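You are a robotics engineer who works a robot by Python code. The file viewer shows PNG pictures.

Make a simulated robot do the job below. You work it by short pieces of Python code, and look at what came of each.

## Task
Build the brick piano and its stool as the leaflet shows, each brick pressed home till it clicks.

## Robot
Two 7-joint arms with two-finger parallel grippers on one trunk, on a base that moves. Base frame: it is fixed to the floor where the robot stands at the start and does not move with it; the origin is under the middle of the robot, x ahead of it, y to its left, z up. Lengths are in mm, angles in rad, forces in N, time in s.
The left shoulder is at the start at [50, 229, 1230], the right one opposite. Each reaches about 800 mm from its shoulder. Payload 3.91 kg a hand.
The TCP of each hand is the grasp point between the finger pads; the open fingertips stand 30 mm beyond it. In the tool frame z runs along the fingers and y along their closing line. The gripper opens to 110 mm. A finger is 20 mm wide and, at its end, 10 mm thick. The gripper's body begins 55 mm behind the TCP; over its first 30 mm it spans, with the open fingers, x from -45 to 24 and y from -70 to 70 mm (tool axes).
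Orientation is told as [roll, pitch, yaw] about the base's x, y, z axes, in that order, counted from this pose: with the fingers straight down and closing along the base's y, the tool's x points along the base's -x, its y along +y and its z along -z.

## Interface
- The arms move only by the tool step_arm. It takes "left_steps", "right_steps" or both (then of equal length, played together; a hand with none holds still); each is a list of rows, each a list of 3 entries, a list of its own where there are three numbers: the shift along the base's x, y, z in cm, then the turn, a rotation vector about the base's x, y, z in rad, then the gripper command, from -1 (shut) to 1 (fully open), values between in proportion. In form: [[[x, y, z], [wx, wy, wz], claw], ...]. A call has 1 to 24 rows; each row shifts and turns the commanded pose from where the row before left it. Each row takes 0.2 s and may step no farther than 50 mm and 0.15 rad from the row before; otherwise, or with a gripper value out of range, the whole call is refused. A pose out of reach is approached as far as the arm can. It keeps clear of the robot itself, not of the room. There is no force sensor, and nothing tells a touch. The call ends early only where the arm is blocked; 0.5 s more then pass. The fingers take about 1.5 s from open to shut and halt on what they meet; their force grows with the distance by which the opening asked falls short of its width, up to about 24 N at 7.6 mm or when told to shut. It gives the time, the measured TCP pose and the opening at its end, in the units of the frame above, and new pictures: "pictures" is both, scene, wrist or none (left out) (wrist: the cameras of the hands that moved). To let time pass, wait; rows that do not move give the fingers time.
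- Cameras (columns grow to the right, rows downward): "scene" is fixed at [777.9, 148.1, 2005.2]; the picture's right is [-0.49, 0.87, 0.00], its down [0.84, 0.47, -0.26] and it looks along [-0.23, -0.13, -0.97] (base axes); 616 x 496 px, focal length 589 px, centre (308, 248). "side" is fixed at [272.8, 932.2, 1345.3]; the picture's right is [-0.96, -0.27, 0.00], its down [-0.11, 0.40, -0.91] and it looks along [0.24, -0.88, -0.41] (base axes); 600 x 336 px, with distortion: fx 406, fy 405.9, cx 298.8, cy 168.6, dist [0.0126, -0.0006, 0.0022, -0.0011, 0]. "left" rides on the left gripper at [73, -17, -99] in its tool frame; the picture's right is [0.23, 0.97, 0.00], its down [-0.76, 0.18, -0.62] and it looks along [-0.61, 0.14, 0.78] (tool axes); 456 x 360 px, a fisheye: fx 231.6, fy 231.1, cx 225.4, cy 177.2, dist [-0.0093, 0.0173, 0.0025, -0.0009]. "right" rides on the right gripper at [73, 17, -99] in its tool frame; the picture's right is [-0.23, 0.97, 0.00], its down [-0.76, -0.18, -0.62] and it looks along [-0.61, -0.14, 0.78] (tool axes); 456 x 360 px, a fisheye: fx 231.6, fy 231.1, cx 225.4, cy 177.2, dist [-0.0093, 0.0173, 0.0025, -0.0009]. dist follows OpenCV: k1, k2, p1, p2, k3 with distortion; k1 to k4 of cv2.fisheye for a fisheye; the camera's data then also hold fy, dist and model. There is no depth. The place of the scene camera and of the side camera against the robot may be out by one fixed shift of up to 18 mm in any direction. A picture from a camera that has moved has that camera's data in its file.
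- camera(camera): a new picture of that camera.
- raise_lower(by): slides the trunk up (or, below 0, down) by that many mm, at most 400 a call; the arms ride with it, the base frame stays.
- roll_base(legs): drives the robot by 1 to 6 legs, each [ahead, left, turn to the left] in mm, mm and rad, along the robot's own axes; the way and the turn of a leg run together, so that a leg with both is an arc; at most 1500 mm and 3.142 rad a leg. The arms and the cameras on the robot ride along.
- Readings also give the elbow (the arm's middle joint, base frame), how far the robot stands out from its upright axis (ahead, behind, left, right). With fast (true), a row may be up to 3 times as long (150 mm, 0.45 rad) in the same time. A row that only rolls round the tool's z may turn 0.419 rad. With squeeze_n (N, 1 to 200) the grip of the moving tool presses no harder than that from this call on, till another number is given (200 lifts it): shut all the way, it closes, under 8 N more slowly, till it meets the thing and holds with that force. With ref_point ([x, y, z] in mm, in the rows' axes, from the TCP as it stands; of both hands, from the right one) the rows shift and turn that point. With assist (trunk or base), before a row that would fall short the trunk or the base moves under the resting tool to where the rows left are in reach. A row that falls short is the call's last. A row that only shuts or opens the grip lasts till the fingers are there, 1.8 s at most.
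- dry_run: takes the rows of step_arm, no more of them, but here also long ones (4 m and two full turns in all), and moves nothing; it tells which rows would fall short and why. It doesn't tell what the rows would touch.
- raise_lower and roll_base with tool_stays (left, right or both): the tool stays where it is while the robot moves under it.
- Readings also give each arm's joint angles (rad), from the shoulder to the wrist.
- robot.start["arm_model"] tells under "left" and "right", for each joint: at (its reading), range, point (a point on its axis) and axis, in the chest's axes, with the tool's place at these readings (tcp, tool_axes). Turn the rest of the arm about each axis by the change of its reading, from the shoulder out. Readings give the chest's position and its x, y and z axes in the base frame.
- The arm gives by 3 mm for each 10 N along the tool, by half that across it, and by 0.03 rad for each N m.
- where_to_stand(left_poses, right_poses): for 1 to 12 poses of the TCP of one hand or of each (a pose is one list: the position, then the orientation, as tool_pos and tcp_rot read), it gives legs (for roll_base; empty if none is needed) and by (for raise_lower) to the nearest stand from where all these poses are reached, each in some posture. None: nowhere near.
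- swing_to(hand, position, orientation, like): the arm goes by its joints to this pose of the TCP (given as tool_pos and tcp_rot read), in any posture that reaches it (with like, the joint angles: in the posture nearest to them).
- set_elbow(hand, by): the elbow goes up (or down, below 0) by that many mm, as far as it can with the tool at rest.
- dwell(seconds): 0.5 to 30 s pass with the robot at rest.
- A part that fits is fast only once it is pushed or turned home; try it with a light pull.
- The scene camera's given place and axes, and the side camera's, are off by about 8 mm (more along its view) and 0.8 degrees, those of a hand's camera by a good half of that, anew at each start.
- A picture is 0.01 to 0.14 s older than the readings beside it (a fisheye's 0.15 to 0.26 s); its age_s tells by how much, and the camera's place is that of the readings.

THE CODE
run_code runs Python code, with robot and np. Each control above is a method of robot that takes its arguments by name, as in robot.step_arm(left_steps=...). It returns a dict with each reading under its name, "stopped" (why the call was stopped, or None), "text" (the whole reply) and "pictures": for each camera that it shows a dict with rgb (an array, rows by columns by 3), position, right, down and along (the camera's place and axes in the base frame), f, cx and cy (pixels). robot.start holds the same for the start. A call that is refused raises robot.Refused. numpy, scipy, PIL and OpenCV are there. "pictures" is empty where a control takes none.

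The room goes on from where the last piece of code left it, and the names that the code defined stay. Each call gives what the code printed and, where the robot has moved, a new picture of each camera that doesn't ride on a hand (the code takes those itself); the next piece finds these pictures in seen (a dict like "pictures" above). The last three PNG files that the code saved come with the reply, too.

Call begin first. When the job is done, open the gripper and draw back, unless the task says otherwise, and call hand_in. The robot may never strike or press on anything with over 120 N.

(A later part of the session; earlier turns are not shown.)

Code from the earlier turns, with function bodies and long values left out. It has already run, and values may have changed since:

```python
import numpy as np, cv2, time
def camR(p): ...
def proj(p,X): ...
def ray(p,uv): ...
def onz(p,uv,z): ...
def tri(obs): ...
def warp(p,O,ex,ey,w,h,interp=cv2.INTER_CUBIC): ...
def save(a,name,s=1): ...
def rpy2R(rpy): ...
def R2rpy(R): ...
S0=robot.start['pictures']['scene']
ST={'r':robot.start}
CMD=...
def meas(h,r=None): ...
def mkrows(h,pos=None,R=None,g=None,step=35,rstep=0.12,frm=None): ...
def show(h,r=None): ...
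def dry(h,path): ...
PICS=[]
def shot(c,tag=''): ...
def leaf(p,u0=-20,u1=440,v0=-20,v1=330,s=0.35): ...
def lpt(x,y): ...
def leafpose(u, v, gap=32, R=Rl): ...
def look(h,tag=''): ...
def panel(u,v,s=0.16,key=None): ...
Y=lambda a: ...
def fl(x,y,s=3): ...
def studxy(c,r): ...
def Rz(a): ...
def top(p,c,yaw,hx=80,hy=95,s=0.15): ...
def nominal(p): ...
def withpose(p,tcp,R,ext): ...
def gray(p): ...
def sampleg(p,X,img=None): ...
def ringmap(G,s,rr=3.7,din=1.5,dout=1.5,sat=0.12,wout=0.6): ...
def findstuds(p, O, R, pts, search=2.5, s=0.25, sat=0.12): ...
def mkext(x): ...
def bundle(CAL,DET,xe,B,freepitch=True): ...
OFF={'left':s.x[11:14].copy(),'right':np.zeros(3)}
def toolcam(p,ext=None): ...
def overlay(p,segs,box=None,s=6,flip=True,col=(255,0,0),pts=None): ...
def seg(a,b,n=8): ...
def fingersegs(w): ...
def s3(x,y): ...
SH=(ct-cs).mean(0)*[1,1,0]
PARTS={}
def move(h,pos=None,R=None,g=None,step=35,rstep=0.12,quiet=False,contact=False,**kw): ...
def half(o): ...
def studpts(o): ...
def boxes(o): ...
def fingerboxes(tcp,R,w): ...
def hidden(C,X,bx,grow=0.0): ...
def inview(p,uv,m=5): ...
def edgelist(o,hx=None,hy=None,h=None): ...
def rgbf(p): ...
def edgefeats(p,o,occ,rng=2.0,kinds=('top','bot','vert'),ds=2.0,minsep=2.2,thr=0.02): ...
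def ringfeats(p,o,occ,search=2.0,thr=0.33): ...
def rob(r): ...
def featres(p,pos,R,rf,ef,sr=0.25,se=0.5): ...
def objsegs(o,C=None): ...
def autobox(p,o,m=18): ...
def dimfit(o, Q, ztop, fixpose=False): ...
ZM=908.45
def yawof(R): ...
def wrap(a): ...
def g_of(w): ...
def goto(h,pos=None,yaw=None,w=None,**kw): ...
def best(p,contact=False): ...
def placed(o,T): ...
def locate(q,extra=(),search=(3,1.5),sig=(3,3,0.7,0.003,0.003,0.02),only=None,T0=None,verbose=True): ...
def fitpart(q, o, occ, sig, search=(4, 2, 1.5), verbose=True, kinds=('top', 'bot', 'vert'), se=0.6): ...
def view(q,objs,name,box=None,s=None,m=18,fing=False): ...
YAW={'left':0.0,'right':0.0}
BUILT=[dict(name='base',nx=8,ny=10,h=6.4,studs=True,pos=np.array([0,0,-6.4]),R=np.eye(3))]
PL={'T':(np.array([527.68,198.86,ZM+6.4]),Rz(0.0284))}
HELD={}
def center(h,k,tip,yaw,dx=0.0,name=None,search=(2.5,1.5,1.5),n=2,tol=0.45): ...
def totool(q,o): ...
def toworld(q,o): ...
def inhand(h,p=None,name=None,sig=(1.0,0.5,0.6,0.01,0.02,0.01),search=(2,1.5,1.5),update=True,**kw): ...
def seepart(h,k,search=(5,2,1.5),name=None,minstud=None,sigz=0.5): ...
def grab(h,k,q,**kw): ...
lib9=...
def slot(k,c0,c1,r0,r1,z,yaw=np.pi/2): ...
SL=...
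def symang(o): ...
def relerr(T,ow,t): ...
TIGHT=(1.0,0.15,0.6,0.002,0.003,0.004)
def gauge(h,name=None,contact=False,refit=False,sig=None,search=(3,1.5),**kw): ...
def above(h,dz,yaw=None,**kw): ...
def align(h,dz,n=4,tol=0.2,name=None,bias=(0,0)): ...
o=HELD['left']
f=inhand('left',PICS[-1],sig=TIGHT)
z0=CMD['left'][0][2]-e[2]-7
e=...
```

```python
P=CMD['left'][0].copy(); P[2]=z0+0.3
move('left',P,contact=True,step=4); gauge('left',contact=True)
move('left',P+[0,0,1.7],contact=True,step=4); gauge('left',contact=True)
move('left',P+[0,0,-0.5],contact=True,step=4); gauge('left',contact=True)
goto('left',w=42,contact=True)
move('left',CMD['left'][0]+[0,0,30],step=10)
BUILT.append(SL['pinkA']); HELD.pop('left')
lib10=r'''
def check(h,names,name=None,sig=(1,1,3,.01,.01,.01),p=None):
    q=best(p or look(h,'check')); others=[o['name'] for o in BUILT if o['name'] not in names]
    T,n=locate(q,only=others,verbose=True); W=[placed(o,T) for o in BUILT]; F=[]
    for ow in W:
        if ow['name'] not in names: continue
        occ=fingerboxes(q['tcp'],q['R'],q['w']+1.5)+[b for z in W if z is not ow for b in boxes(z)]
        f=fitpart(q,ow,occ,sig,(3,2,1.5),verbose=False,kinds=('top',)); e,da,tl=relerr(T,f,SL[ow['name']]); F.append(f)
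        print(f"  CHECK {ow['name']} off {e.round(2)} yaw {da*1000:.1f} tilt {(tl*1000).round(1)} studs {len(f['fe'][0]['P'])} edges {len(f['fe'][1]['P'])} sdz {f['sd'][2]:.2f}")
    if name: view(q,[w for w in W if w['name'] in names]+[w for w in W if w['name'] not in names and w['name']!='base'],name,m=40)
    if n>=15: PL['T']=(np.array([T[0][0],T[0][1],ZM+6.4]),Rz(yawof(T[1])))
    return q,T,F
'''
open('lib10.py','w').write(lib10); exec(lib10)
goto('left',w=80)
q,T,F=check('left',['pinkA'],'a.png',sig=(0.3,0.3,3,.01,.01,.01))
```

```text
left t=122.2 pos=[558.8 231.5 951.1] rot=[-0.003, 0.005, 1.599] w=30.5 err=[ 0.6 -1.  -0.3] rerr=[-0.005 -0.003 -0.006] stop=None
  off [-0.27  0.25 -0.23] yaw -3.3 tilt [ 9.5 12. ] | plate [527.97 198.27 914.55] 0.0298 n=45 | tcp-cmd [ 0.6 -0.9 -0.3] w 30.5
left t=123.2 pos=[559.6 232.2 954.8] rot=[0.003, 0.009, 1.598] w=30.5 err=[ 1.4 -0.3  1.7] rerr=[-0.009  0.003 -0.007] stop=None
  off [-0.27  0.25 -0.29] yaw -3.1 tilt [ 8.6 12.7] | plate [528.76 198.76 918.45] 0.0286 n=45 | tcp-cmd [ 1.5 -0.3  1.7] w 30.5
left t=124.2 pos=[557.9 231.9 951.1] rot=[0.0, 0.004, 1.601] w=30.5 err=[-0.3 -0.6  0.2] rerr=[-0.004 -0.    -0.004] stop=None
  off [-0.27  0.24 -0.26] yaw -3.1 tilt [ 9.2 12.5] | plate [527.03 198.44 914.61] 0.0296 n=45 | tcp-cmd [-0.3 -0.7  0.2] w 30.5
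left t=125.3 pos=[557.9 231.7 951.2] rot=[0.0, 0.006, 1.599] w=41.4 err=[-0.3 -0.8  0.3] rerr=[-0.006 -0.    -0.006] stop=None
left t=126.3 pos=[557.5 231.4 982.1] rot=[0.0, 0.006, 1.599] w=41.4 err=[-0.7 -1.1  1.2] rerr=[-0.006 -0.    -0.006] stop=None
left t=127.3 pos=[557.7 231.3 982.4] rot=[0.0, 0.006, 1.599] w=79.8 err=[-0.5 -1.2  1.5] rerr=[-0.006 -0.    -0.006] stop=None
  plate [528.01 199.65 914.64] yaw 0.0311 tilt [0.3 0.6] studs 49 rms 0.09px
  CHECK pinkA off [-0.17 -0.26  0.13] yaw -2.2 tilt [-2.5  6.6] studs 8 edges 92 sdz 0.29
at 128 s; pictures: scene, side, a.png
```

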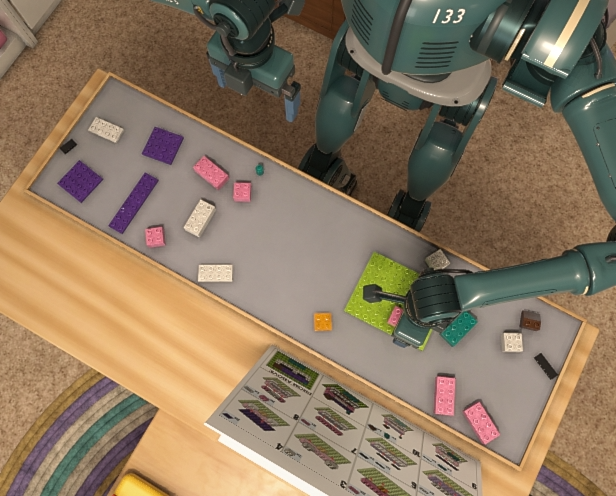

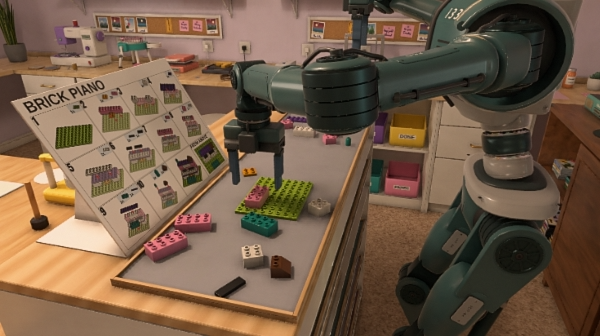

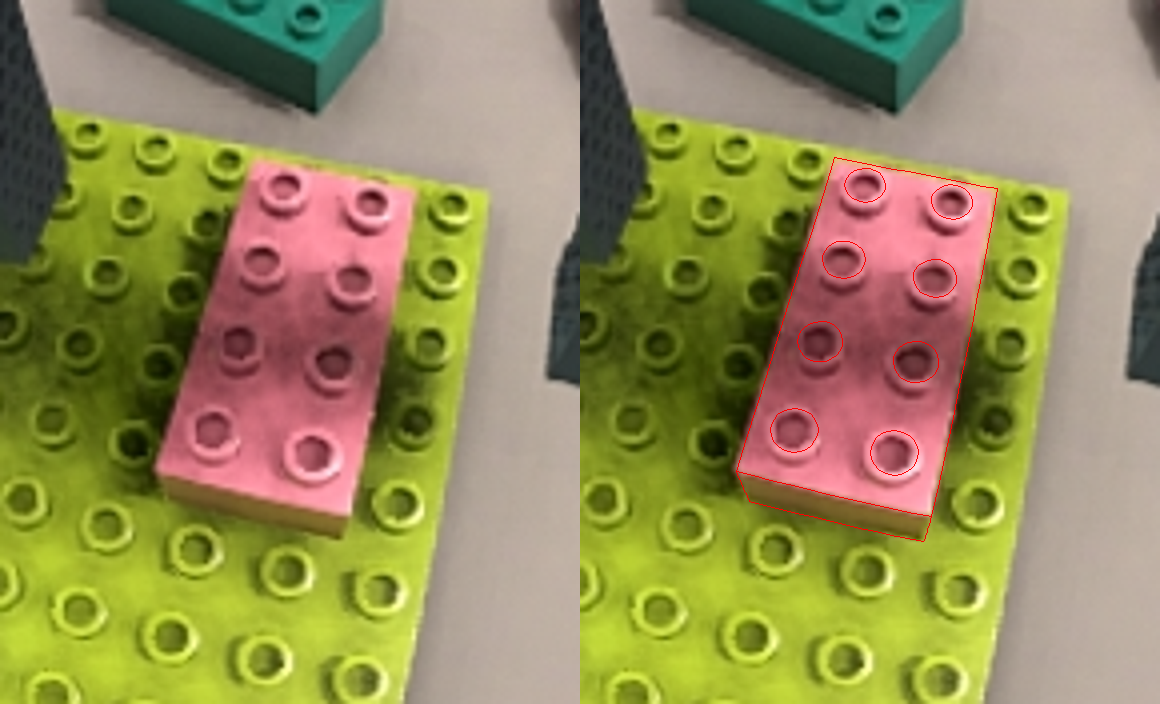

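```python
lib11=r'''
def rectpts(c,R,hx,hy,n=9):
    t=np.linspace(-1,1,n); P=np.concatenate([np.stack([t*hx,0*t+s*hy],1) for s in(1,-1)]+[np.stack([0*t+s*hx,t*hy],1) for s in(1,-1)])
    return np.asarray(c)[:2]+P@R[:2,:2].T
def clearance(pos,yaw,w,skip=()):
    R=Rz(yaw); F=np.concatenate([rectpts(np.asarray(pos)[:2]+R[:2,1]*s*(w/2+5),R,10,5,21) for s in(1,-1)]); out=[]
    done=[o['name'] for o in BUILT]
    for o in [placed(BUILT[0],PL['T'])]+[o for k,o in PARTS.items() if k not in done and k not in skip]:
        d=np.abs((F-o['pos'][:2])@o['R'][:2,:2])-half(o); out.append((round(float(np.where(d.max(1)>0,np.linalg.norm(np.maximum(d,0),axis=1),d.max(1)).min()),1),o['name']))
    out.append((round(float(min((F-TRAY[0]).min(),(TRAY[1]-F).min())),1),'rim'))
    return sorted(out)[:2]
def hover(h,k,yaw,z=985,w=None,name='a.png',search=(5,2,1.5),lift=1010,**kw):
    o=PARTS[k]; a=yaw+wrap(4*(yawof(o['R'])-yaw))/4 if k!='round' else yaw
    wd=2*np.abs((Rz(a).T@o['R'])[1,:2]*half(o)).sum() if k!='round' else 15.6
    P=CMD[h][0]
    if np.linalg.norm(P[:2]-o['pos'][:2])>25:
        zt=max(lift,z)
        if P[2]<zt-3: move(h,[P[0],P[1],zt],quiet=True)
        goto(h,[*o['pos'][:2],zt],a,w=w or min(110,wd+40),quiet=True)
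    goto(h,[*o['pos'][:2],z],a,w=w or min(110,wd+40),quiet=True)
    q,f=seepart(h,k,search,name,**kw); print('  clearance',clearance(o['pos'],a,wd+14,[k]))
    return q,f
def pick(h,k,tip,extra=14,dx=0.0,name='b.png',lift=30):
    o=PARTS[k]; a=YAW[h]+wrap(4*(yawof(o['R'])-YAW[h]))/4
    wd=2*np.abs((Rz(a).T@o['R'])[1,:2]*half(o)).sum(); d=Rz(a)@[dx,0,0]
    c=clearance(o['pos']+d,a,wd+extra,[k]); assert c[0][0]>2,c
    goto(h,np.r_[o['pos'][:2],ZM+o['h']+30+9]+d-OFF[h],a,w=wd+extra,step=12,quiet=True)
    q,f=seepart(h,k,(3,1.5))
    a=a+wrap(4*(yawof(o['R'])-a))/4
    goto(h,CMD[h][0]+np.r_[o['pos'][:2],0.5*(o['zfit']+ZM)+tip+30.3]+d-q['tcp'],a,step=8,quiet=True)
    q,f=center(h,k,tip,a,dx,n=3)
    grab(h,k,q)
    move(h,CMD[h][0]+[0,0,lift],step=10,quiet=True)
    p=look(h,'inhand'); fr=inhand(h,p,sig=(1,1,1,.05,.05,.05),update=False)
    f=inhand(h,p,name,sig=TIGHT); f['ref']=dict(f)
    return f
def gaugeR(h,name=None,slip=1.0):
    ref=HELD[h]['ref']; HELD[h]=dict(ref,ref=ref)
    out=gauge(h,name,contact=True,refit=True,sig=(0.4,0.15,slip,0.003,0.006,0.004),verbose=False)
    print('       slip',(HELD[h]['pos']-ref['pos']).round(2),'turn',(HELD[h]['dx'][3:]*1000).round(0),'tcp z',out[0]['tcp'][2]); return out
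def push(h,e,depths,name='a.png',stop=0.7):
    z0=CMD[h][0][2]-e[2]; ST['z0']=z0
    return pushmore(h,depths,name,stop)
def pushmore(h,depths,name='a.png',stop=0.7):
    for d in depths:
        P=CMD[h][0].copy(); P[2]=ST['z0']+d
        move(h,P,step=2.0,contact=True,quiet=True); print('cmd',d,end='')
        q,T,e,da=gaugeR(h,name)
        if e[2]<stop: print('HOME'); break
        if e[2]>5.3 and d<3: print('not in the lead-in'); break
    return e
def release(h,e,extra=9,lift=30,pull=False):
    o=HELD[h]; wd=2*np.abs(o['R'][1,:2]*half(o)).sum()
    slip=o['pos'][2]-o['ref']['pos'][2]
    P=CMD[h][0].copy(); P[2]=ST['z0']+max(e[2],0)+slip-0.6
    move(h,P,step=4,contact=True,quiet=True)
    if pull:
        move(h,P+[0,0,2.2],step=2,contact=True,quiet=True); print('pull',end=''); gaugeR(h); move(h,P,step=2,contact=True,quiet=True)
    goto(h,w=wd+extra,contact=True,quiet=True)
    move(h,CMD[h][0]+[0,0,lift],step=8,quiet=True)
    if o['name'] not in [b['name'] for b in BUILT]: BUILT.append(SL[o['name']])
    HELD.pop(h)
def place(h,yaw,zc=1010,name='c.png',dz=6.5):
    P=CMD[h][0]; t=placed(SL[HELD[h]['name']],PL['T'])
    up=max(zc-(t['pos'][2]+HELD[h]['pos'][2]),22)
    zt=t['pos'][2]+HELD[h]['pos'][2]+up
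    if P[2]<zt-3: move(h,[P[0],P[1],zt],quiet=True)
    above(h,up,yaw,quiet=True,step=25,rstep=0.1)
    if up>26: above(h,22,quiet=True,step=15)
    q,T,e,da=gauge(h,refit=True,sig=(0.5,0.15,0.4,.002,.003,.003)); HELD[h]['ref']={k:v for k,v in HELD[h].items() if k!='ref'}
    if np.abs(e[:2]).max()>5: raise RuntimeError('large error')
    goto(h,CMD[h][0]-T[1]@(e-[0,0,dz+1]),YAW[h]-da,step=6,quiet=True)
    return align(h,dz,name=name,n=5)
'''
open('lib11.py','w').write(lib11); exec(lib11)
c=[onz(S0,s3(*a),ZM)+SH for a in [(332,232),(1748,968),(1555,1395),(93,570)]]; print(np.round(c))
TRAY=(np.array([403,-540.]),np.array([688,520.]))
q,f=hover('left','pinkB',0.4)
f=pick('left','pinkB',7)
```

```text
[[ 402. -540.  908.]
 [ 395.  520.  908.]
 [ 683.  518.  908.]
 [ 687. -535.  908.]]
  pinkB pos [642.82 349.05 908.63] d [ 0.44 -0.77  0.18] turn(mrad) [ -0.4  -0.6 -16.9] studs 8 edges 116 rms 0.34 sd [0.1  0.09 0.24] [2.9 2.6 2.3]
  clearance [(14.0, 'pinkC'), (23.0, 'rim')]
  pinkB pos [642.59 349.3  908.33] d [-0.23  0.26 -0.12] turn(mrad) [-0.4 -0.2  0.1] studs 8 edges 119 rms 0.33 sd [0.1  0.08 0.21] [2.8 2.5 2. ]
  pinkB pos [642.34 349.8  908.18] d [-0.26  0.5  -0.27] turn(mrad) [-0.4 -0.8 -1.9] studs 8 edges 124 rms 0.51 sd [0.1  0.08 0.18] [2.7 2.5 1.8]
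  corr [ 0.16  0.71 -0.75] -0.0015
  pinkB pos [642.68 350.01 908.32] d [ 0.34  0.22 -0.13] turn(mrad) [-0.2 -0.5  0.4] studs 8 edges 124 rms 0.49 sd [0.09 0.07 0.17] [2.7 2.5 1.8]
  corr [-0.23 -0.7  -0.07] -0.0016
  pinkB pos [642.53 349.66 908.38] d [-0.17 -0.35 -0.07] turn(mrad) [-0.6 -0.7 -1.2] studs 8 edges 124 rms 0.52 sd [0.1  0.07 0.17] [2.7 2.5 1.8]
  corr [-0.25 -0.6   0.03] -0.001
left t=137.9 pos=[643.1 348.1 945. ] rot=[0.0, 0.004, 0.383] w=30.6 err=[ 1.1 -1.  -0.3] rerr=[-0.001  0.004 -0.003] stop=None
  pinkB pos [-0.46 -0.19 37.  ] d [-0.76 -0.17  0.02] turn(mrad) [ 1.9 -7.4  1.4] studs 8 edges 87 rms 0.55 sd [0.15 0.11 0.23] [7.8 4.6 2.2]
  pinkB pos [-0.36 -0.14 36.95] d [-0.7  -0.14 -0.02] turn(mrad) [-0.1 -2.2  0.5] studs 8 edges 88 rms 0.56 sd [0.11 0.05 0.19] [1.9 2.5 1.8]
at 139 s; pictures: scene, side, a.png, b.png
```

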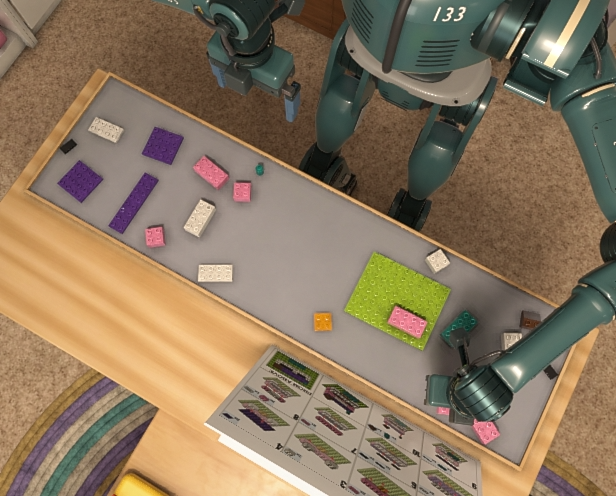

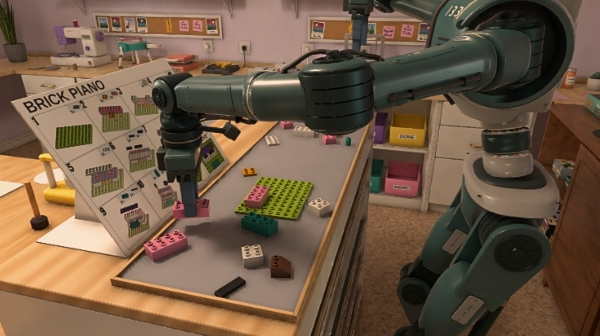

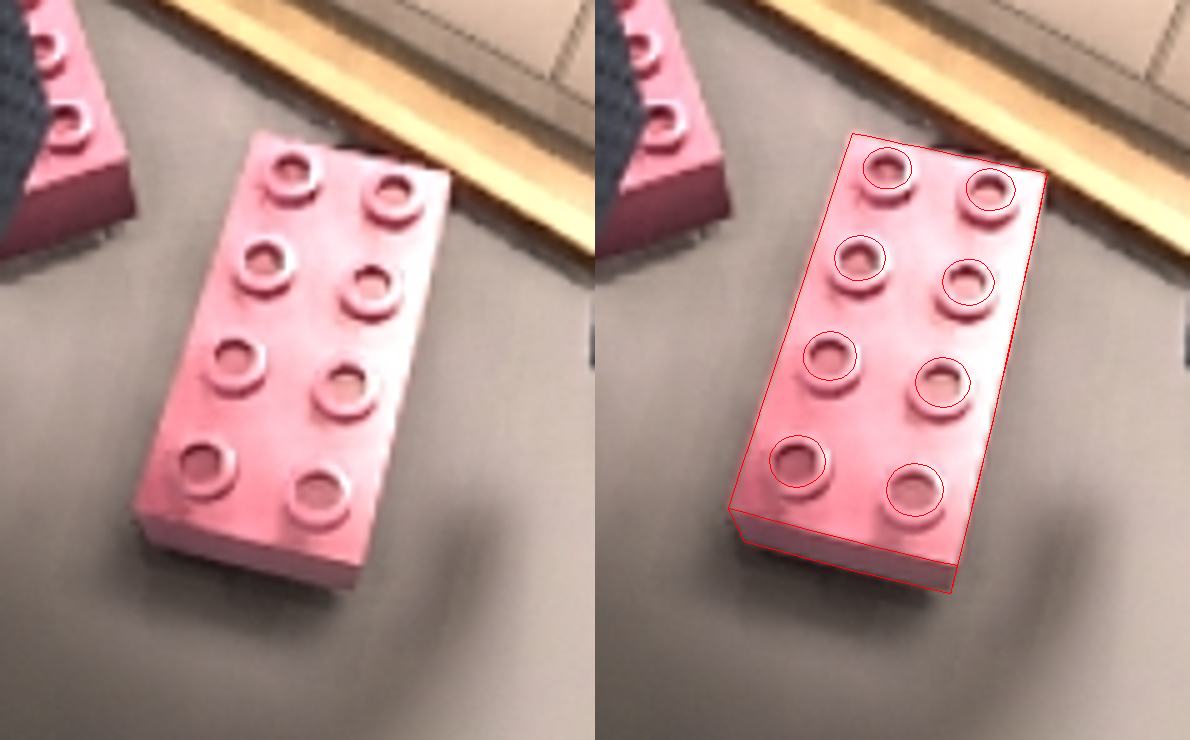

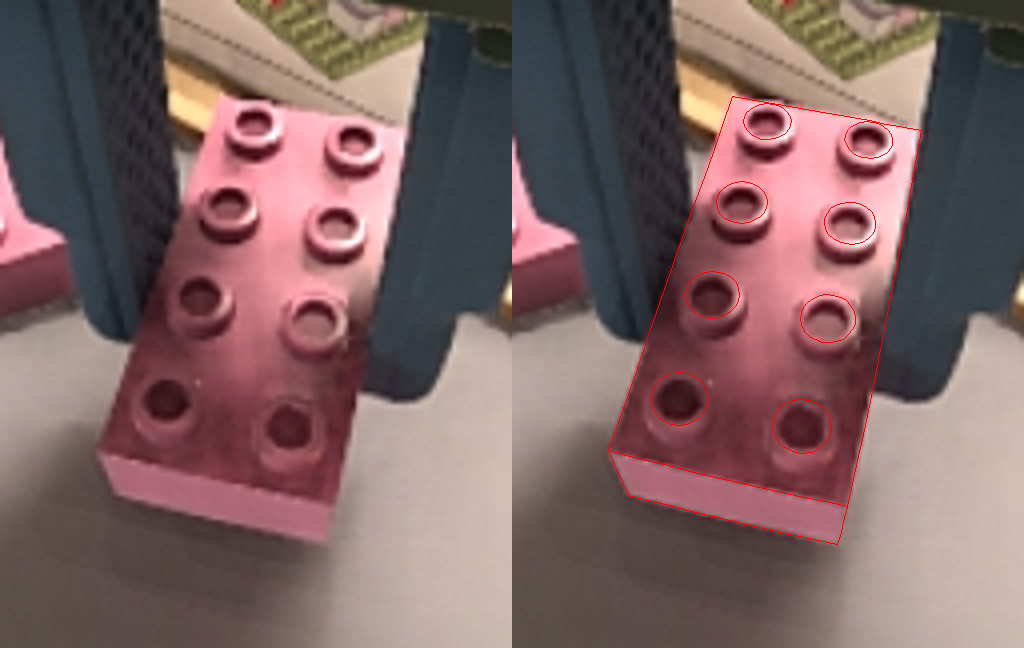

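```python
lib12=r'''
def place(h,yaw,zc=1010,name='c.png',dz=6.5,away=(0,0),bias=(0,0),first=22):
    P=CMD[h][0]; t=placed(SL[HELD[h]['name']],PL['T'])
    up=max(zc-(t['pos'][2]+HELD[h]['pos'][2]),first+4)
    zt=t['pos'][2]+HELD[h]['pos'][2]+up
    if P[2]<zt-3: move(h,[P[0],P[1],zt],quiet=True)
    above(h,up,yaw,quiet=True,step=25,rstep=0.1)
    above(h,first+3,quiet=True,step=15)
    q,T,e,da=gauge(h,refit=True,sig=(0.5,0.15,0.4,.002,.003,.003),search=(4,1.5)); HELD[h]['ref']={k:v for k,v in HELD[h].items() if k!='ref'}
    if np.abs(e[:2]).max()>5: raise RuntimeError('large error')
    PL['T']=(np.array([T[0][0],T[0][1],ZM+6.4]),Rz(yawof(T[1])))
    goto(h,CMD[h][0]-T[1]@(e-[away[0],away[1],e[2]]),YAW[h]-da,step=6,quiet=True)
    move(h,CMD[h][0]+[0,0,dz+0.5-e[2]],step=5,quiet=True)
    return align(h,dz,name=name,n=6,bias=bias)
'''
open('lib12.py','w').write(lib12); exec(lib12)
q,T,e,da=place('left',np.pi/2,away=(0,-2),bias=(-0.1,0))
e=push('left',e,[2.5,-2,-6,-9,-11.5,-14])
```

```text
pinkB pos [-0.27 -0.21 36.89] d [ 0.1  -0.08 -0.06] turn(mrad) [-0.4 -1.7  0. ] studs 8 edges 87 rms 0.56 sd [0.11 0.05 0.18] [1.9 2.4 1.7]
  off [ 0.64 -0.5  25.  ] yaw 0.5 tilt [1.  0.9] | plate [527.52 199.4  914.93] 0.0303 n=24 | tcp-cmd [ 0.1 -1.4  0.1] w 30.6
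  off [-0.48 -2.19  7.18] yaw -0.2 tilt [1.6 0.4] | plate [528.16 199.95 914.66] 0.0296 n=24 | tcp-cmd [ 0.5 -0.6 -0.1] w 30.6
  off [-0.37  0.25  6.43] yaw 0.2 tilt [-0.2  0.5] | plate [528.17 199.53 914.74] 0.0305 n=23 | tcp-cmd [-0.1 -1.  -0.2] w 30.6
  off [0.07 0.31 6.43] yaw -0.6 tilt [0.5 0.7] | plate [528.19 199.52 914.87] 0.0312 n=23 | tcp-cmd [ 0.4 -0.1  0. ] w 30.6
  off [-0.05 -1.1   6.43] yaw -1.5 tilt [0.5 0.1] | plate [528.29 200.27 914.89] 0.0311 n=23 | tcp-cmd [ 0.9 -1.  -0.2] w 30.6
  off [0.36 0.39 6.24] yaw -0.6 tilt [0.8 1.3] | plate [527.54 199.95 914.95] 0.0320 n=23 | tcp-cmd [ 0.2 -0.7 -0.5] w 30.6
  off [-0.51 -0.17  7.24] yaw -1.3 tilt [-0.2  0.8] | plate [528.17 200.11 914.92] 0.0330 n=23 | tcp-cmd [ 0.8 -0.7  1.1] w 30.6
cmd 2.5  off [-0.43  0.01  8.28] yaw -3.7 tilt [0.9 2.3] | plate [529.68 200.01 915.47] 0.0323 n=23 | tcp-cmd [ 1.9 -0.2  0.4] w 30.6
       slip [-0.07  0.04  0.07] turn [-2. -2.  2.] tcp z 960.7
not in the lead-in
at 152 s; pictures: scene, side, c.png, a.png
```

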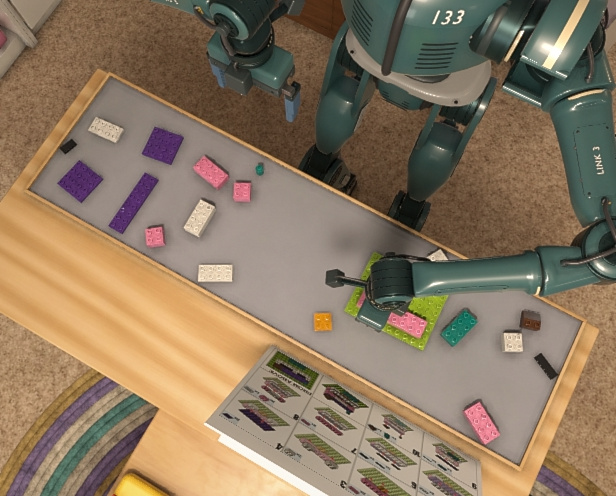

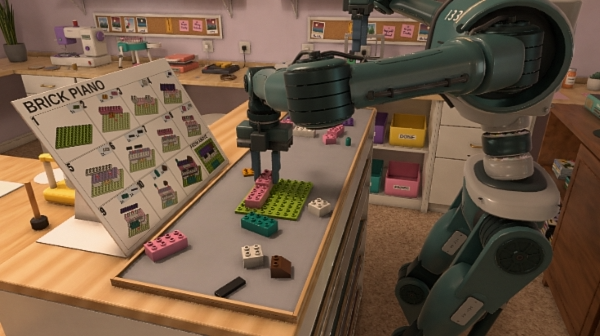

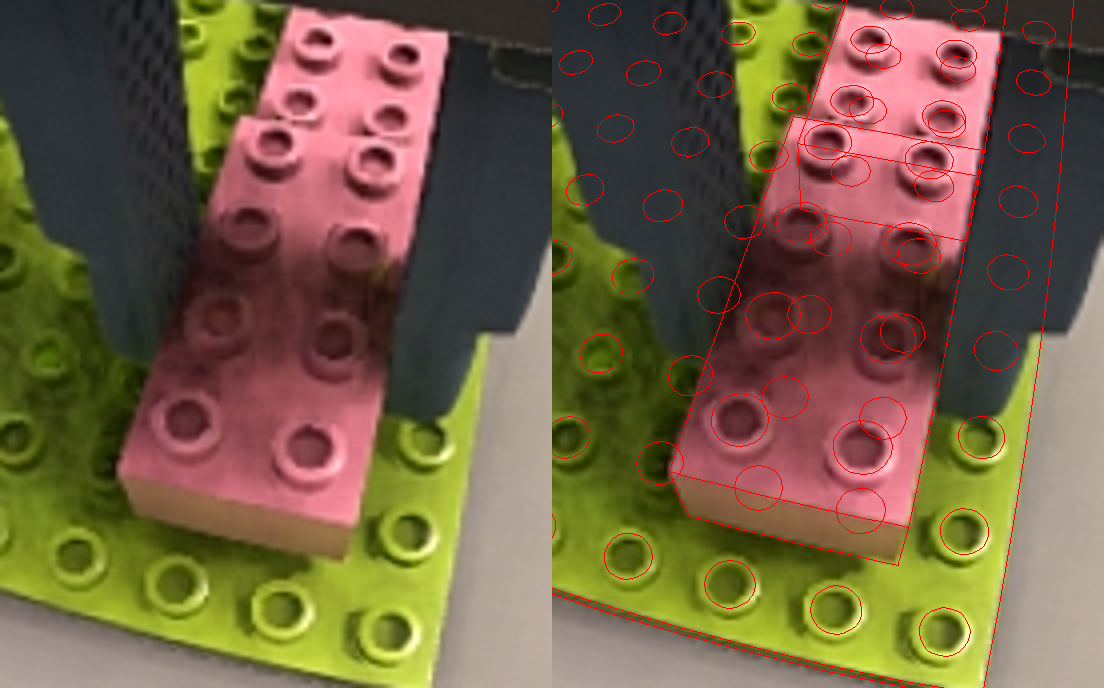

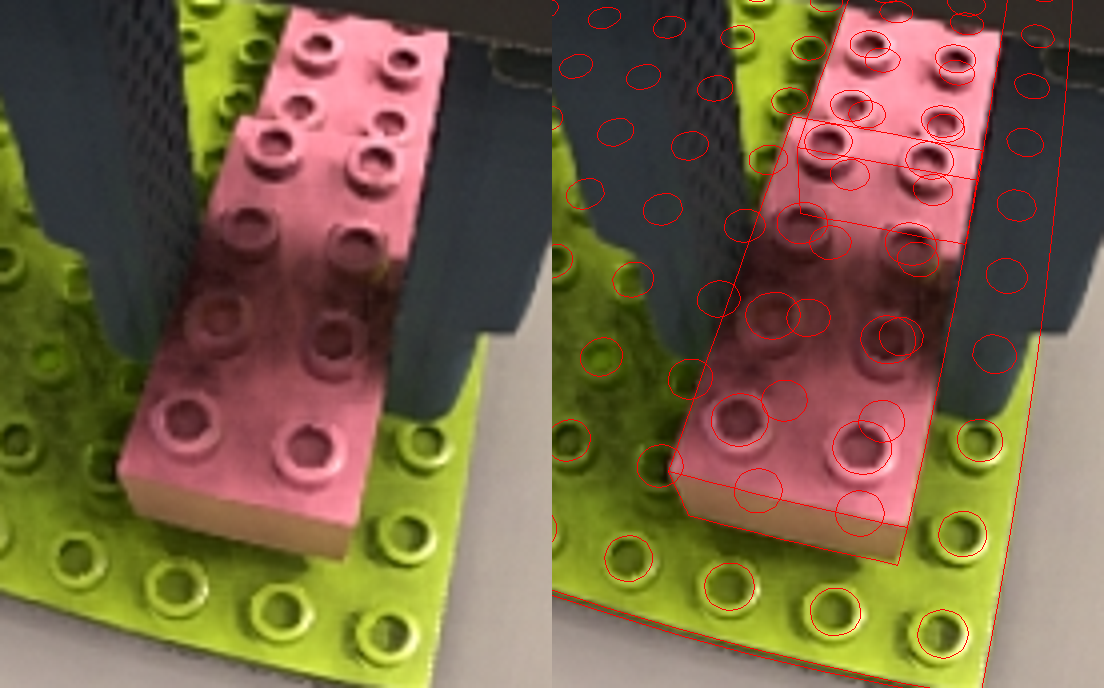

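```python
lib13=r'''
def align(h,dz,n=5,tol=0.3,name=None,bias=(0,0)):
    for i in range(n):
        q,T,e0,da=gauge(h,name); e=e0-[bias[0],bias[1],dz]
        if np.abs(e[:2]).max()<tol+0.03*i and abs(e[2])<0.9 and abs(da)<0.005: break
        if np.abs(e[:2]).max()>6: raise RuntimeError('large error')
        gain=np.where(np.abs(e)>1,0.9,0.65)
        if i<n-1: goto(h,CMD[h][0]-T[1]@(e*gain),YAW[h]-da*0.8,quiet=True)
    return q,T,e0,da
'''
open('lib13.py','w').write(lib13); exec(lib13)
q,T,e,da=align('left',6.0,bias=(-0.1,0))
e=push('left',e,[2.5,-2,-6,-9,-11.5,-14])
```

```text
off [-0.45  0.    8.27] yaw -3.9 tilt [2.3 2. ] | plate [528.45 200.19 915.29] 0.0335 n=23 | tcp-cmd [ 1.8 -0.2  0.4] w 30.6
  off [-0.5   0.01  6.64] yaw -3.5 tilt [1.6 3.1] | plate [528.06 199.89 914.49] 0.0343 n=23 | tcp-cmd [ 0.2 -0.9 -0.6] w 30.6
  off [0.27 0.34 6.48] yaw 4.6 tilt [1.5 4.1] | plate [527.89 200.17 914.33] 0.0327 n=23 | tcp-cmd [ 1.   0.6 -0.3] w 30.6
  off [0.23 0.3  6.47] yaw 4.3 tilt [1.4 3.8] | plate [527.85 200.11 914.15] 0.0315 n=23 | tcp-cmd [1.2 0.8 0. ] w 30.6
cmd 2.5  off [-0.1   0.14  3.48] yaw -5.1 tilt [4.8 2.9] | plate [528.91 199.77 915.27] 0.0421 n=25 | tcp-cmd [1.6 0.2 2.1] w 30.6
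       slip [-0.14  0.04  0.02] turn [-2. -5.  3.] tcp z 955.7
cmd -2  off [-0.11  0.14  3.15] yaw -4.8 tilt [3.8 0.2] | plate [528.94 199.77 915.31] 0.0419 n=25 | tcp-cmd [1.5 0.2 6.3] w 30.6
       slip [-0.12  0.04  0.01] turn [-2. -4.  3.] tcp z 955.4
cmd -6  off [-0.07  0.09  3.01] yaw -4.2 tilt [ 5.8 -1.5] | plate [528.99 199.77 915.31] 0.0419 n=25 | tcp-cmd [ 1.5  0.1 10.1] w 30.6
       slip [-0.1   0.02 -0.05] turn [-2. -4.  2.] tcp z 955.2
cmd -9  off [-0.06  0.07  2.69] yaw -5.2 tilt [ 5.  -2.6] | plate [529.45 199.38 914.65] 0.0421 n=25 | tcp-cmd [ 2.  -0.3 12.1] w 30.6
       slip [-0.09  0.04 -0.03] turn [-3. -4.  3.] tcp z 954.2
cmd -11.5  off [-0.11  0.   -0.22] yaw -4.5 tilt [-0.8 -0.5] | plate [528.28 200.26 914.62] 0.0418 n=25 | tcp-cmd [ 0.8  0.6 11.9] w 30.6
       slip [0.01 0.08 0.16] turn [-3.  2.  2.] tcp z 951.5
HOME
at 161 s; pictures: scene, side, a.png
```

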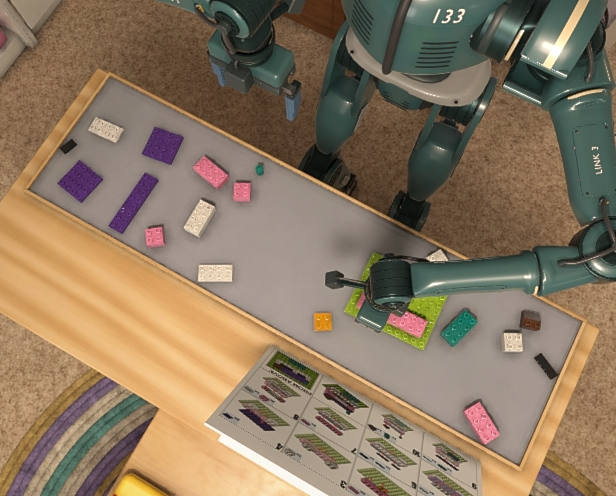

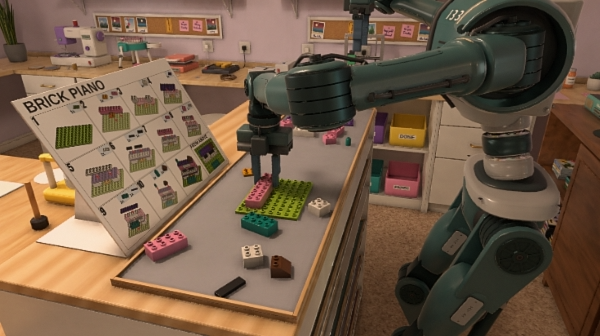

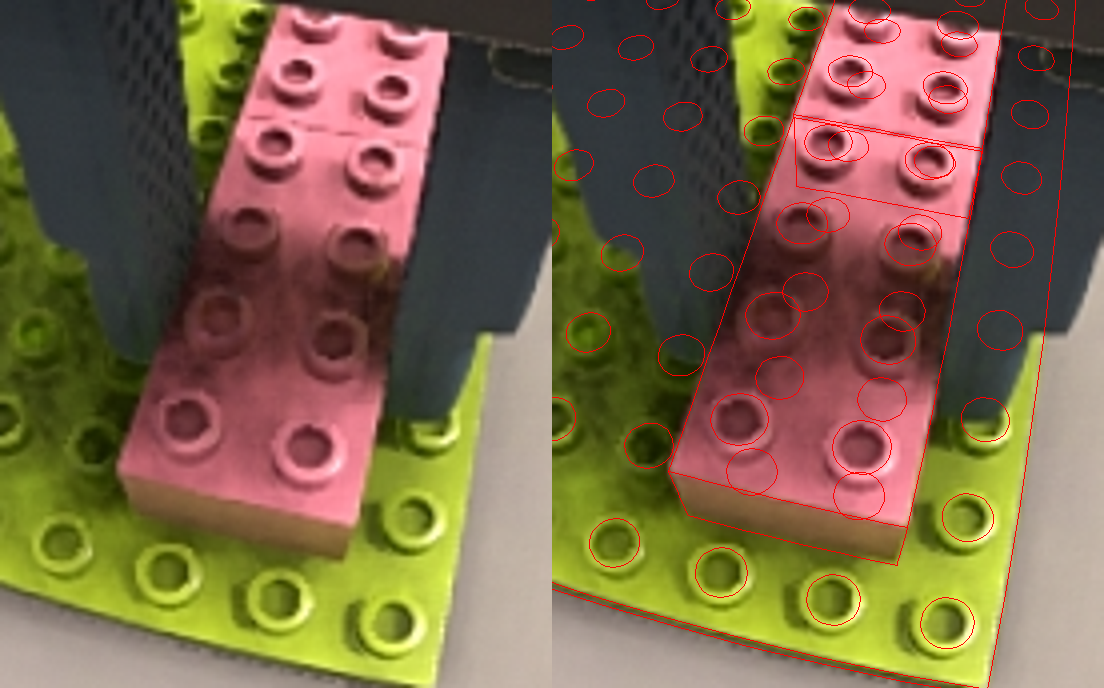

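```python
release('left',e)
goto('left',w=80,quiet=True)
q,T,F=check('left',['pinkB'],'a.png',sig=(0.3,0.3,3,.01,.01,.01))
goto('left',[500,85,990],np.pi/2+1.9,quiet=True)
goto('left',[510,75,950],1.5*np.pi,w=60,quiet=True) if False else None
print(ST['r']['left_joint angles'])
goto('left',[500,85,990],np.pi,w=40,quiet=True)
goto('left',[500,70,946],np.pi,step=12)
for z in (941,939.5,938.5,937.5,936.5,935):
    move('left',[500,70,z],contact=True,quiet=True,step=3); p=look('left'); q=best(p,True); T,n=locate(q,sig=(3,3,3,.003,.003,.02),verbose=False)
    print(z,p['tcp'],'tcp above mat by vision',round(p['tcp'][2]-(T[0][2]-6.4),2),n)
move('left',[500,70,990],step=12)
```

```text
plate [527.45 199.49 915.01] yaw 0.0410 tilt [0.8 0.6] studs 40 rms 0.13px
  CHECK pinkB off [-0.26 -0.17  0.15] yaw -1.1 tilt [-3.4  6.7] studs 8 edges 77 sdz 0.29
[1.471, 0.546, -1.597, 1.895, -1.684, 1.524, 1.679]
left t=171.9 pos=[500.1  69.2 946.5] rot=[0.002, 0.004, 3.14] w=39.6 err=[ 0.1 -0.8  0.5] rerr=[-0.002 -0.004 -0.002] stop=None
941 [500.3  69.3 940.9] tcp above mat by vision 34.19 34
939.5 [500.2  69.8 941.8] tcp above mat by vision 32.9 33
938.5 [501.1  67.9 939.2] tcp above mat by vision 31.8 31
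937.5 [500.8  69.9 938.9] tcp above mat by vision 30.77 31
936.5 [500.8  69.8 938.6] tcp above mat by vision 30.56 31
935 [500.8  69.8 938.6] tcp above mat by vision 30.57 31
left t=179.0 pos=[499.6  70.6 990.5] rot=[0.002, 0.004, 3.138] w=39.9 err=[-0.4  0.6  0.5] rerr=[-0.002 -0.004 -0.004] stop=None
at 179 s; pictures: scene, side, a.png
```

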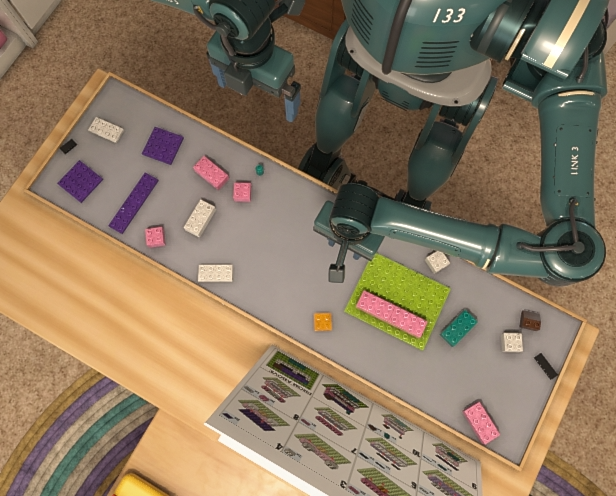

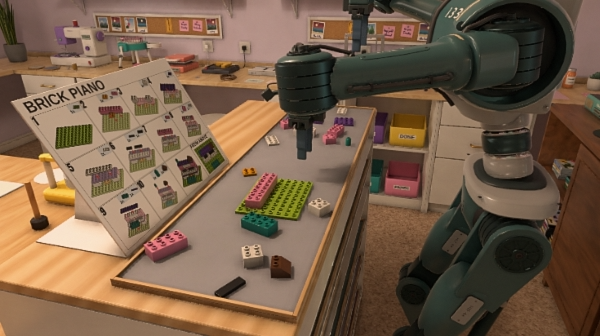

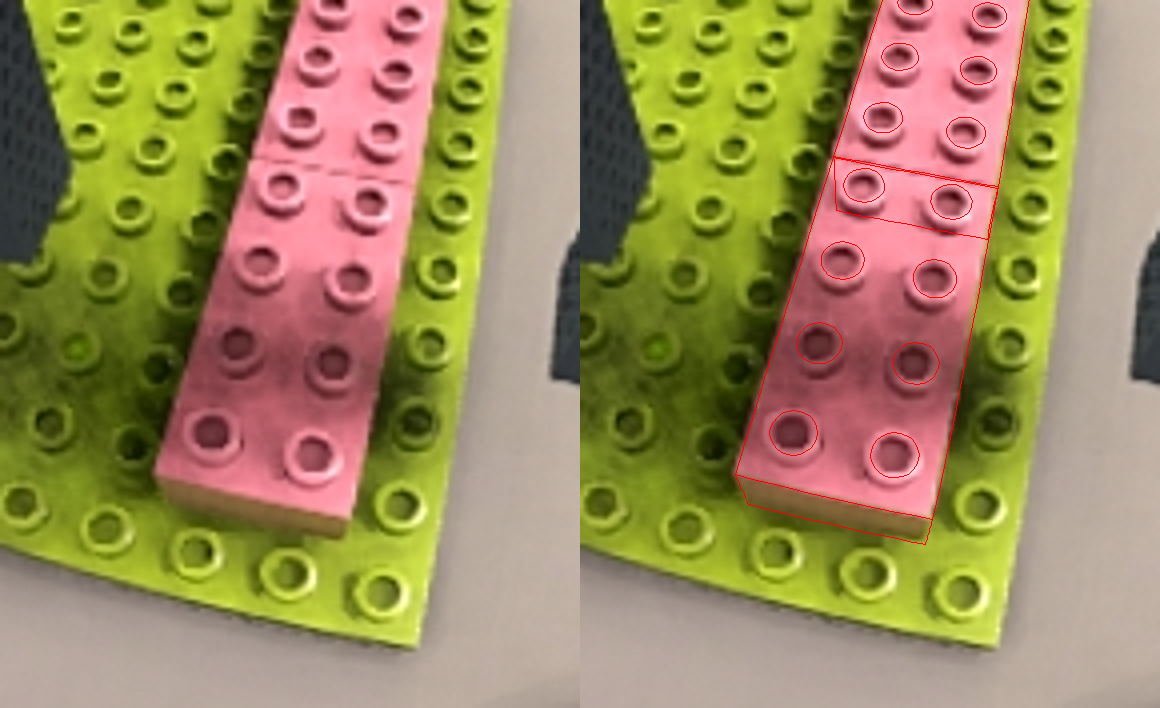

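```python
PARTS['orange']['pos'][:2]=[630.9,97.0]; PARTS['orange']['R']=Rz(2.09)
q,f=hover('left','orange',0.5,z=975,lift=995)
f=pick('left','orange',2.6)
```

```text
orange pos [631.25  97.65 908.22] d [ 0.35  0.65 -0.23] turn(mrad) [-0.4  0.2  0.3] studs 4 edges 76 rms 0.45 sd [0.14 0.13 0.37] [3.  2.9 5.7]
  clearance [(11.9, 'base'), (31.8, 'rim')]
  orange pos [630.94  97.38 908.03] d [-0.3  -0.27 -0.42] turn(mrad) [-0.7  0.7  1.1] studs 4 edges 77 rms 0.46 sd [0.14 0.13 0.33] [2.9 2.9 5.2]
  orange pos [631.54  97.98 907.97] d [ 0.59  0.6  -0.48] turn(mrad) [-0.6  0.1  3.3] studs 4 edges 79 rms 0.43 sd [0.14 0.12 0.3 ] [2.9 2.9 5. ]
  corr [-0.06  0.07 -0.63] 0.0049
  orange pos [631.51  97.89 907.61] d [-0.02 -0.09 -0.84] turn(mrad) [-0.6  0.4  2.4] studs 4 edges 79 rms 0.44 sd [0.14 0.12 0.3 ] [2.9 2.9 4.9]
  corr [-0.09 -0.07 -0.66] 0.0054
  orange pos [631.05  97.86 907.81] d [-0.46 -0.03 -0.64] turn(mrad) [-0.6  0.7  0.6] studs 4 edges 79 rms 0.47 sd [0.14 0.13 0.3 ] [2.9 2.9 5.1]
  corr [-0.1  -0.06  0.18] -0.001
left t=190.9 pos=[631.3  97.5 940.5] rot=[0.001, 0.004, 0.526] w=30.8 err=[ 0.3 -0.6  0.4] rerr=[-0.001  0.004 -0.005] stop=None
  orange pos [ 0.14 -0.34 31.97] d [ 0.04 -0.28 -0.44] turn(mrad) [16.  20.7 -1.1] studs 3 edges 47 rms 0.48 sd [0.32 0.19 0.55] [21.4 11.4 11.1]
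  orange pos [-0.24 -0.08 32.57] d [-0.28 -0.08  0.15] turn(mrad) [-0.   0.8 -0.5] studs 3 edges 51 rms 0.53 sd [0.21 0.08 0.37] [2.  2.9 3.4]
at 192 s; pictures: scene, side, a.png, b.png
```

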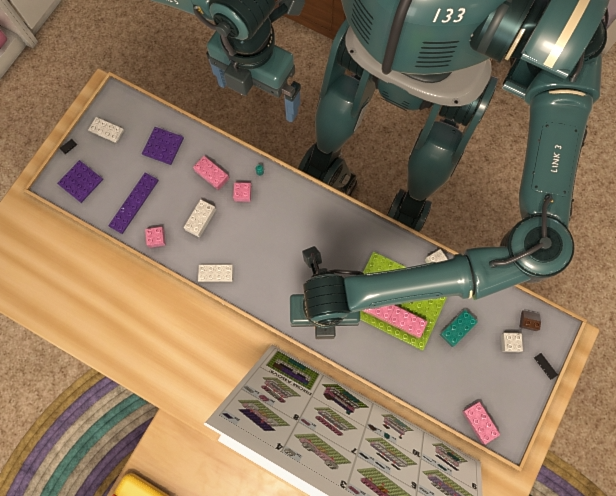

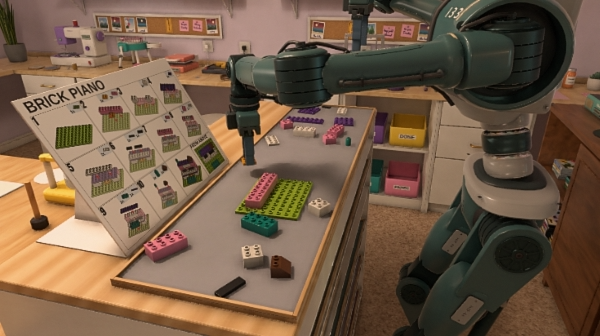

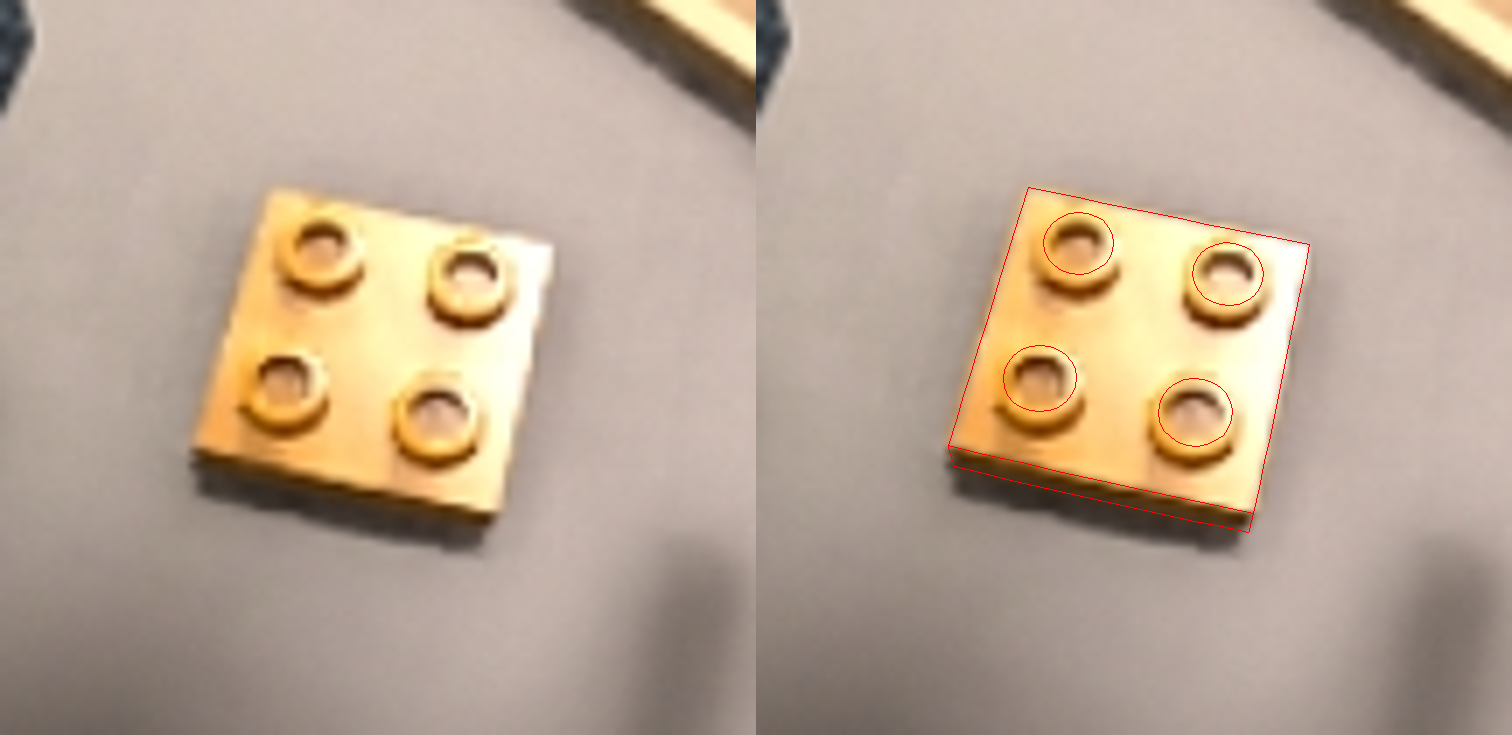

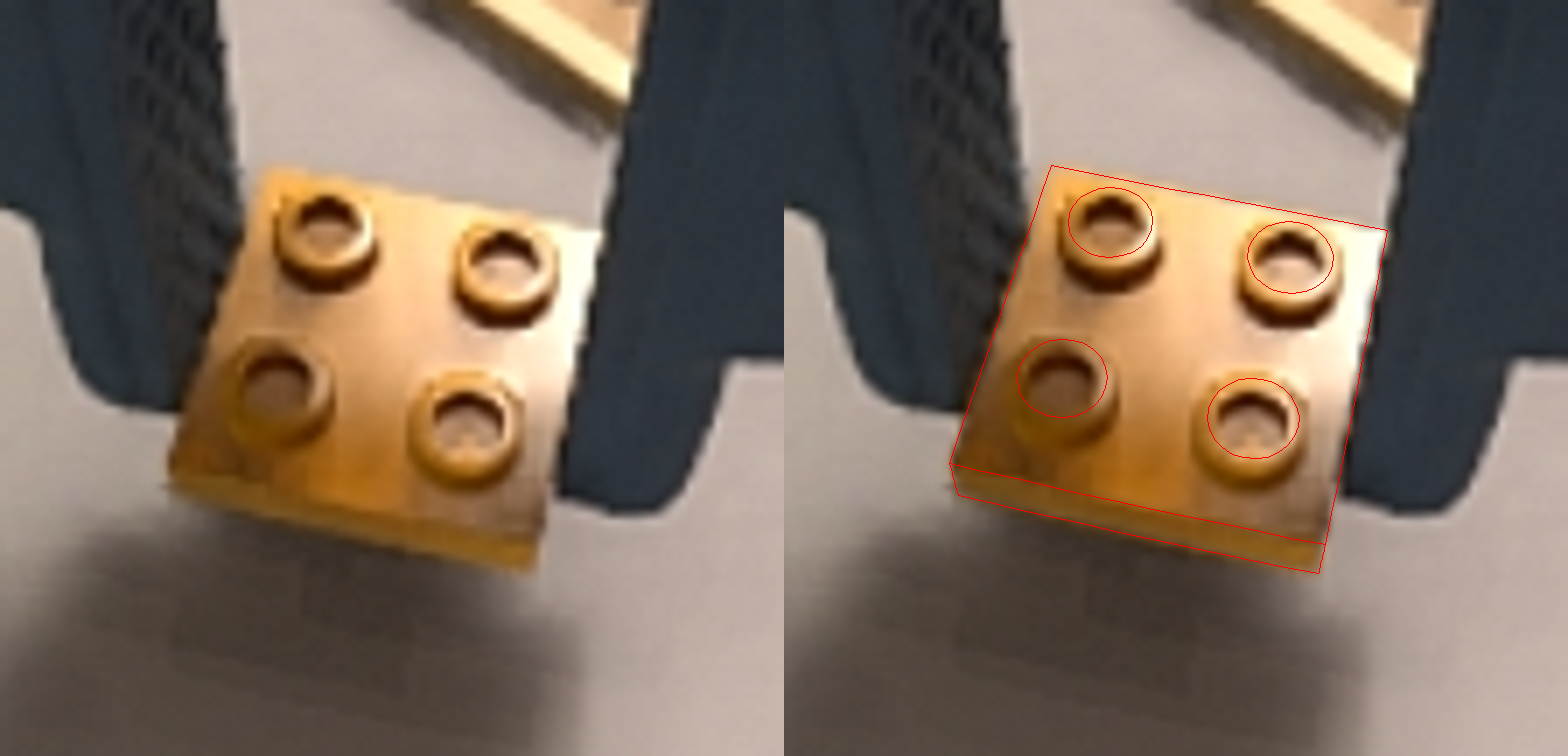

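```python
q,T,e,da=place('left',0.0,away=(-2,0),bias=(-0.1,0),first=24,dz=6.2)
e=push('left',e,[3,0.5,-2])
```

```text
orange pos [-0.23 -0.08 32.39] d [ 0.01  0.   -0.19] turn(mrad) [-0.1 -0.2  0.2] studs 4 edges 48 rms 0.66 sd [0.17 0.08 0.3 ] [2.  2.9 2.7]
  off [-0.32 -0.56 26.89] yaw 0.6 tilt [-0.  6.] | plate [528.07 199.4  914.61] 0.0387 n=45 | tcp-cmd [ 1.1 -1.7 -1.3] w 30.8
  off [-2.07  0.71  7.59] yaw 0.8 tilt [-0.7  7.4] | plate [527.79 199.16 914.72] 0.0401 n=45 | tcp-cmd [ 0.3 -0.6  1.2] w 30.8
  off [-0.32 -0.06  6.34] yaw 1.4 tilt [0.3 7.1] | plate [528.08 199.54 914.62] 0.0393 n=46 | tcp-cmd [ 1.  -0.4  0.9] w 30.8
cmd 3  off [ 0.18 -0.04  3.11] yaw 1.3 tilt [-0.3 13.1] | plate [528.48 199.2  915.09] 0.0390 n=46 | tcp-cmd [ 1.3 -0.4  1.6] w 30.8
       slip [-0.02  0.02  0.61] turn [-0.  6.  1.] tcp z 951.2
cmd 0.5  off [ 0.23 -0.07  2.55] yaw 1.3 tilt [-0.2 11.7] | plate [528.46 199.23 915.08] 0.0382 n=45 | tcp-cmd [ 1.3 -0.4  3.6] w 30.8
       slip [-0.05  0.01  0.68] turn [-1.  5.  2.] tcp z 950.7
cmd -2  off [ 0.2  -0.08  2.41] yaw 1.6 tilt [ 0.4 10.1] | plate [527.32 200.05 914.18] 0.0380 n=44 | tcp-cmd [0.1 0.4 4.9] w 30.8
       slip [-0.01  0.02  0.52] turn [-0.  5.  2.] tcp z 949.5
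at 203 s; pictures: scene, side, c.png, a.png
```

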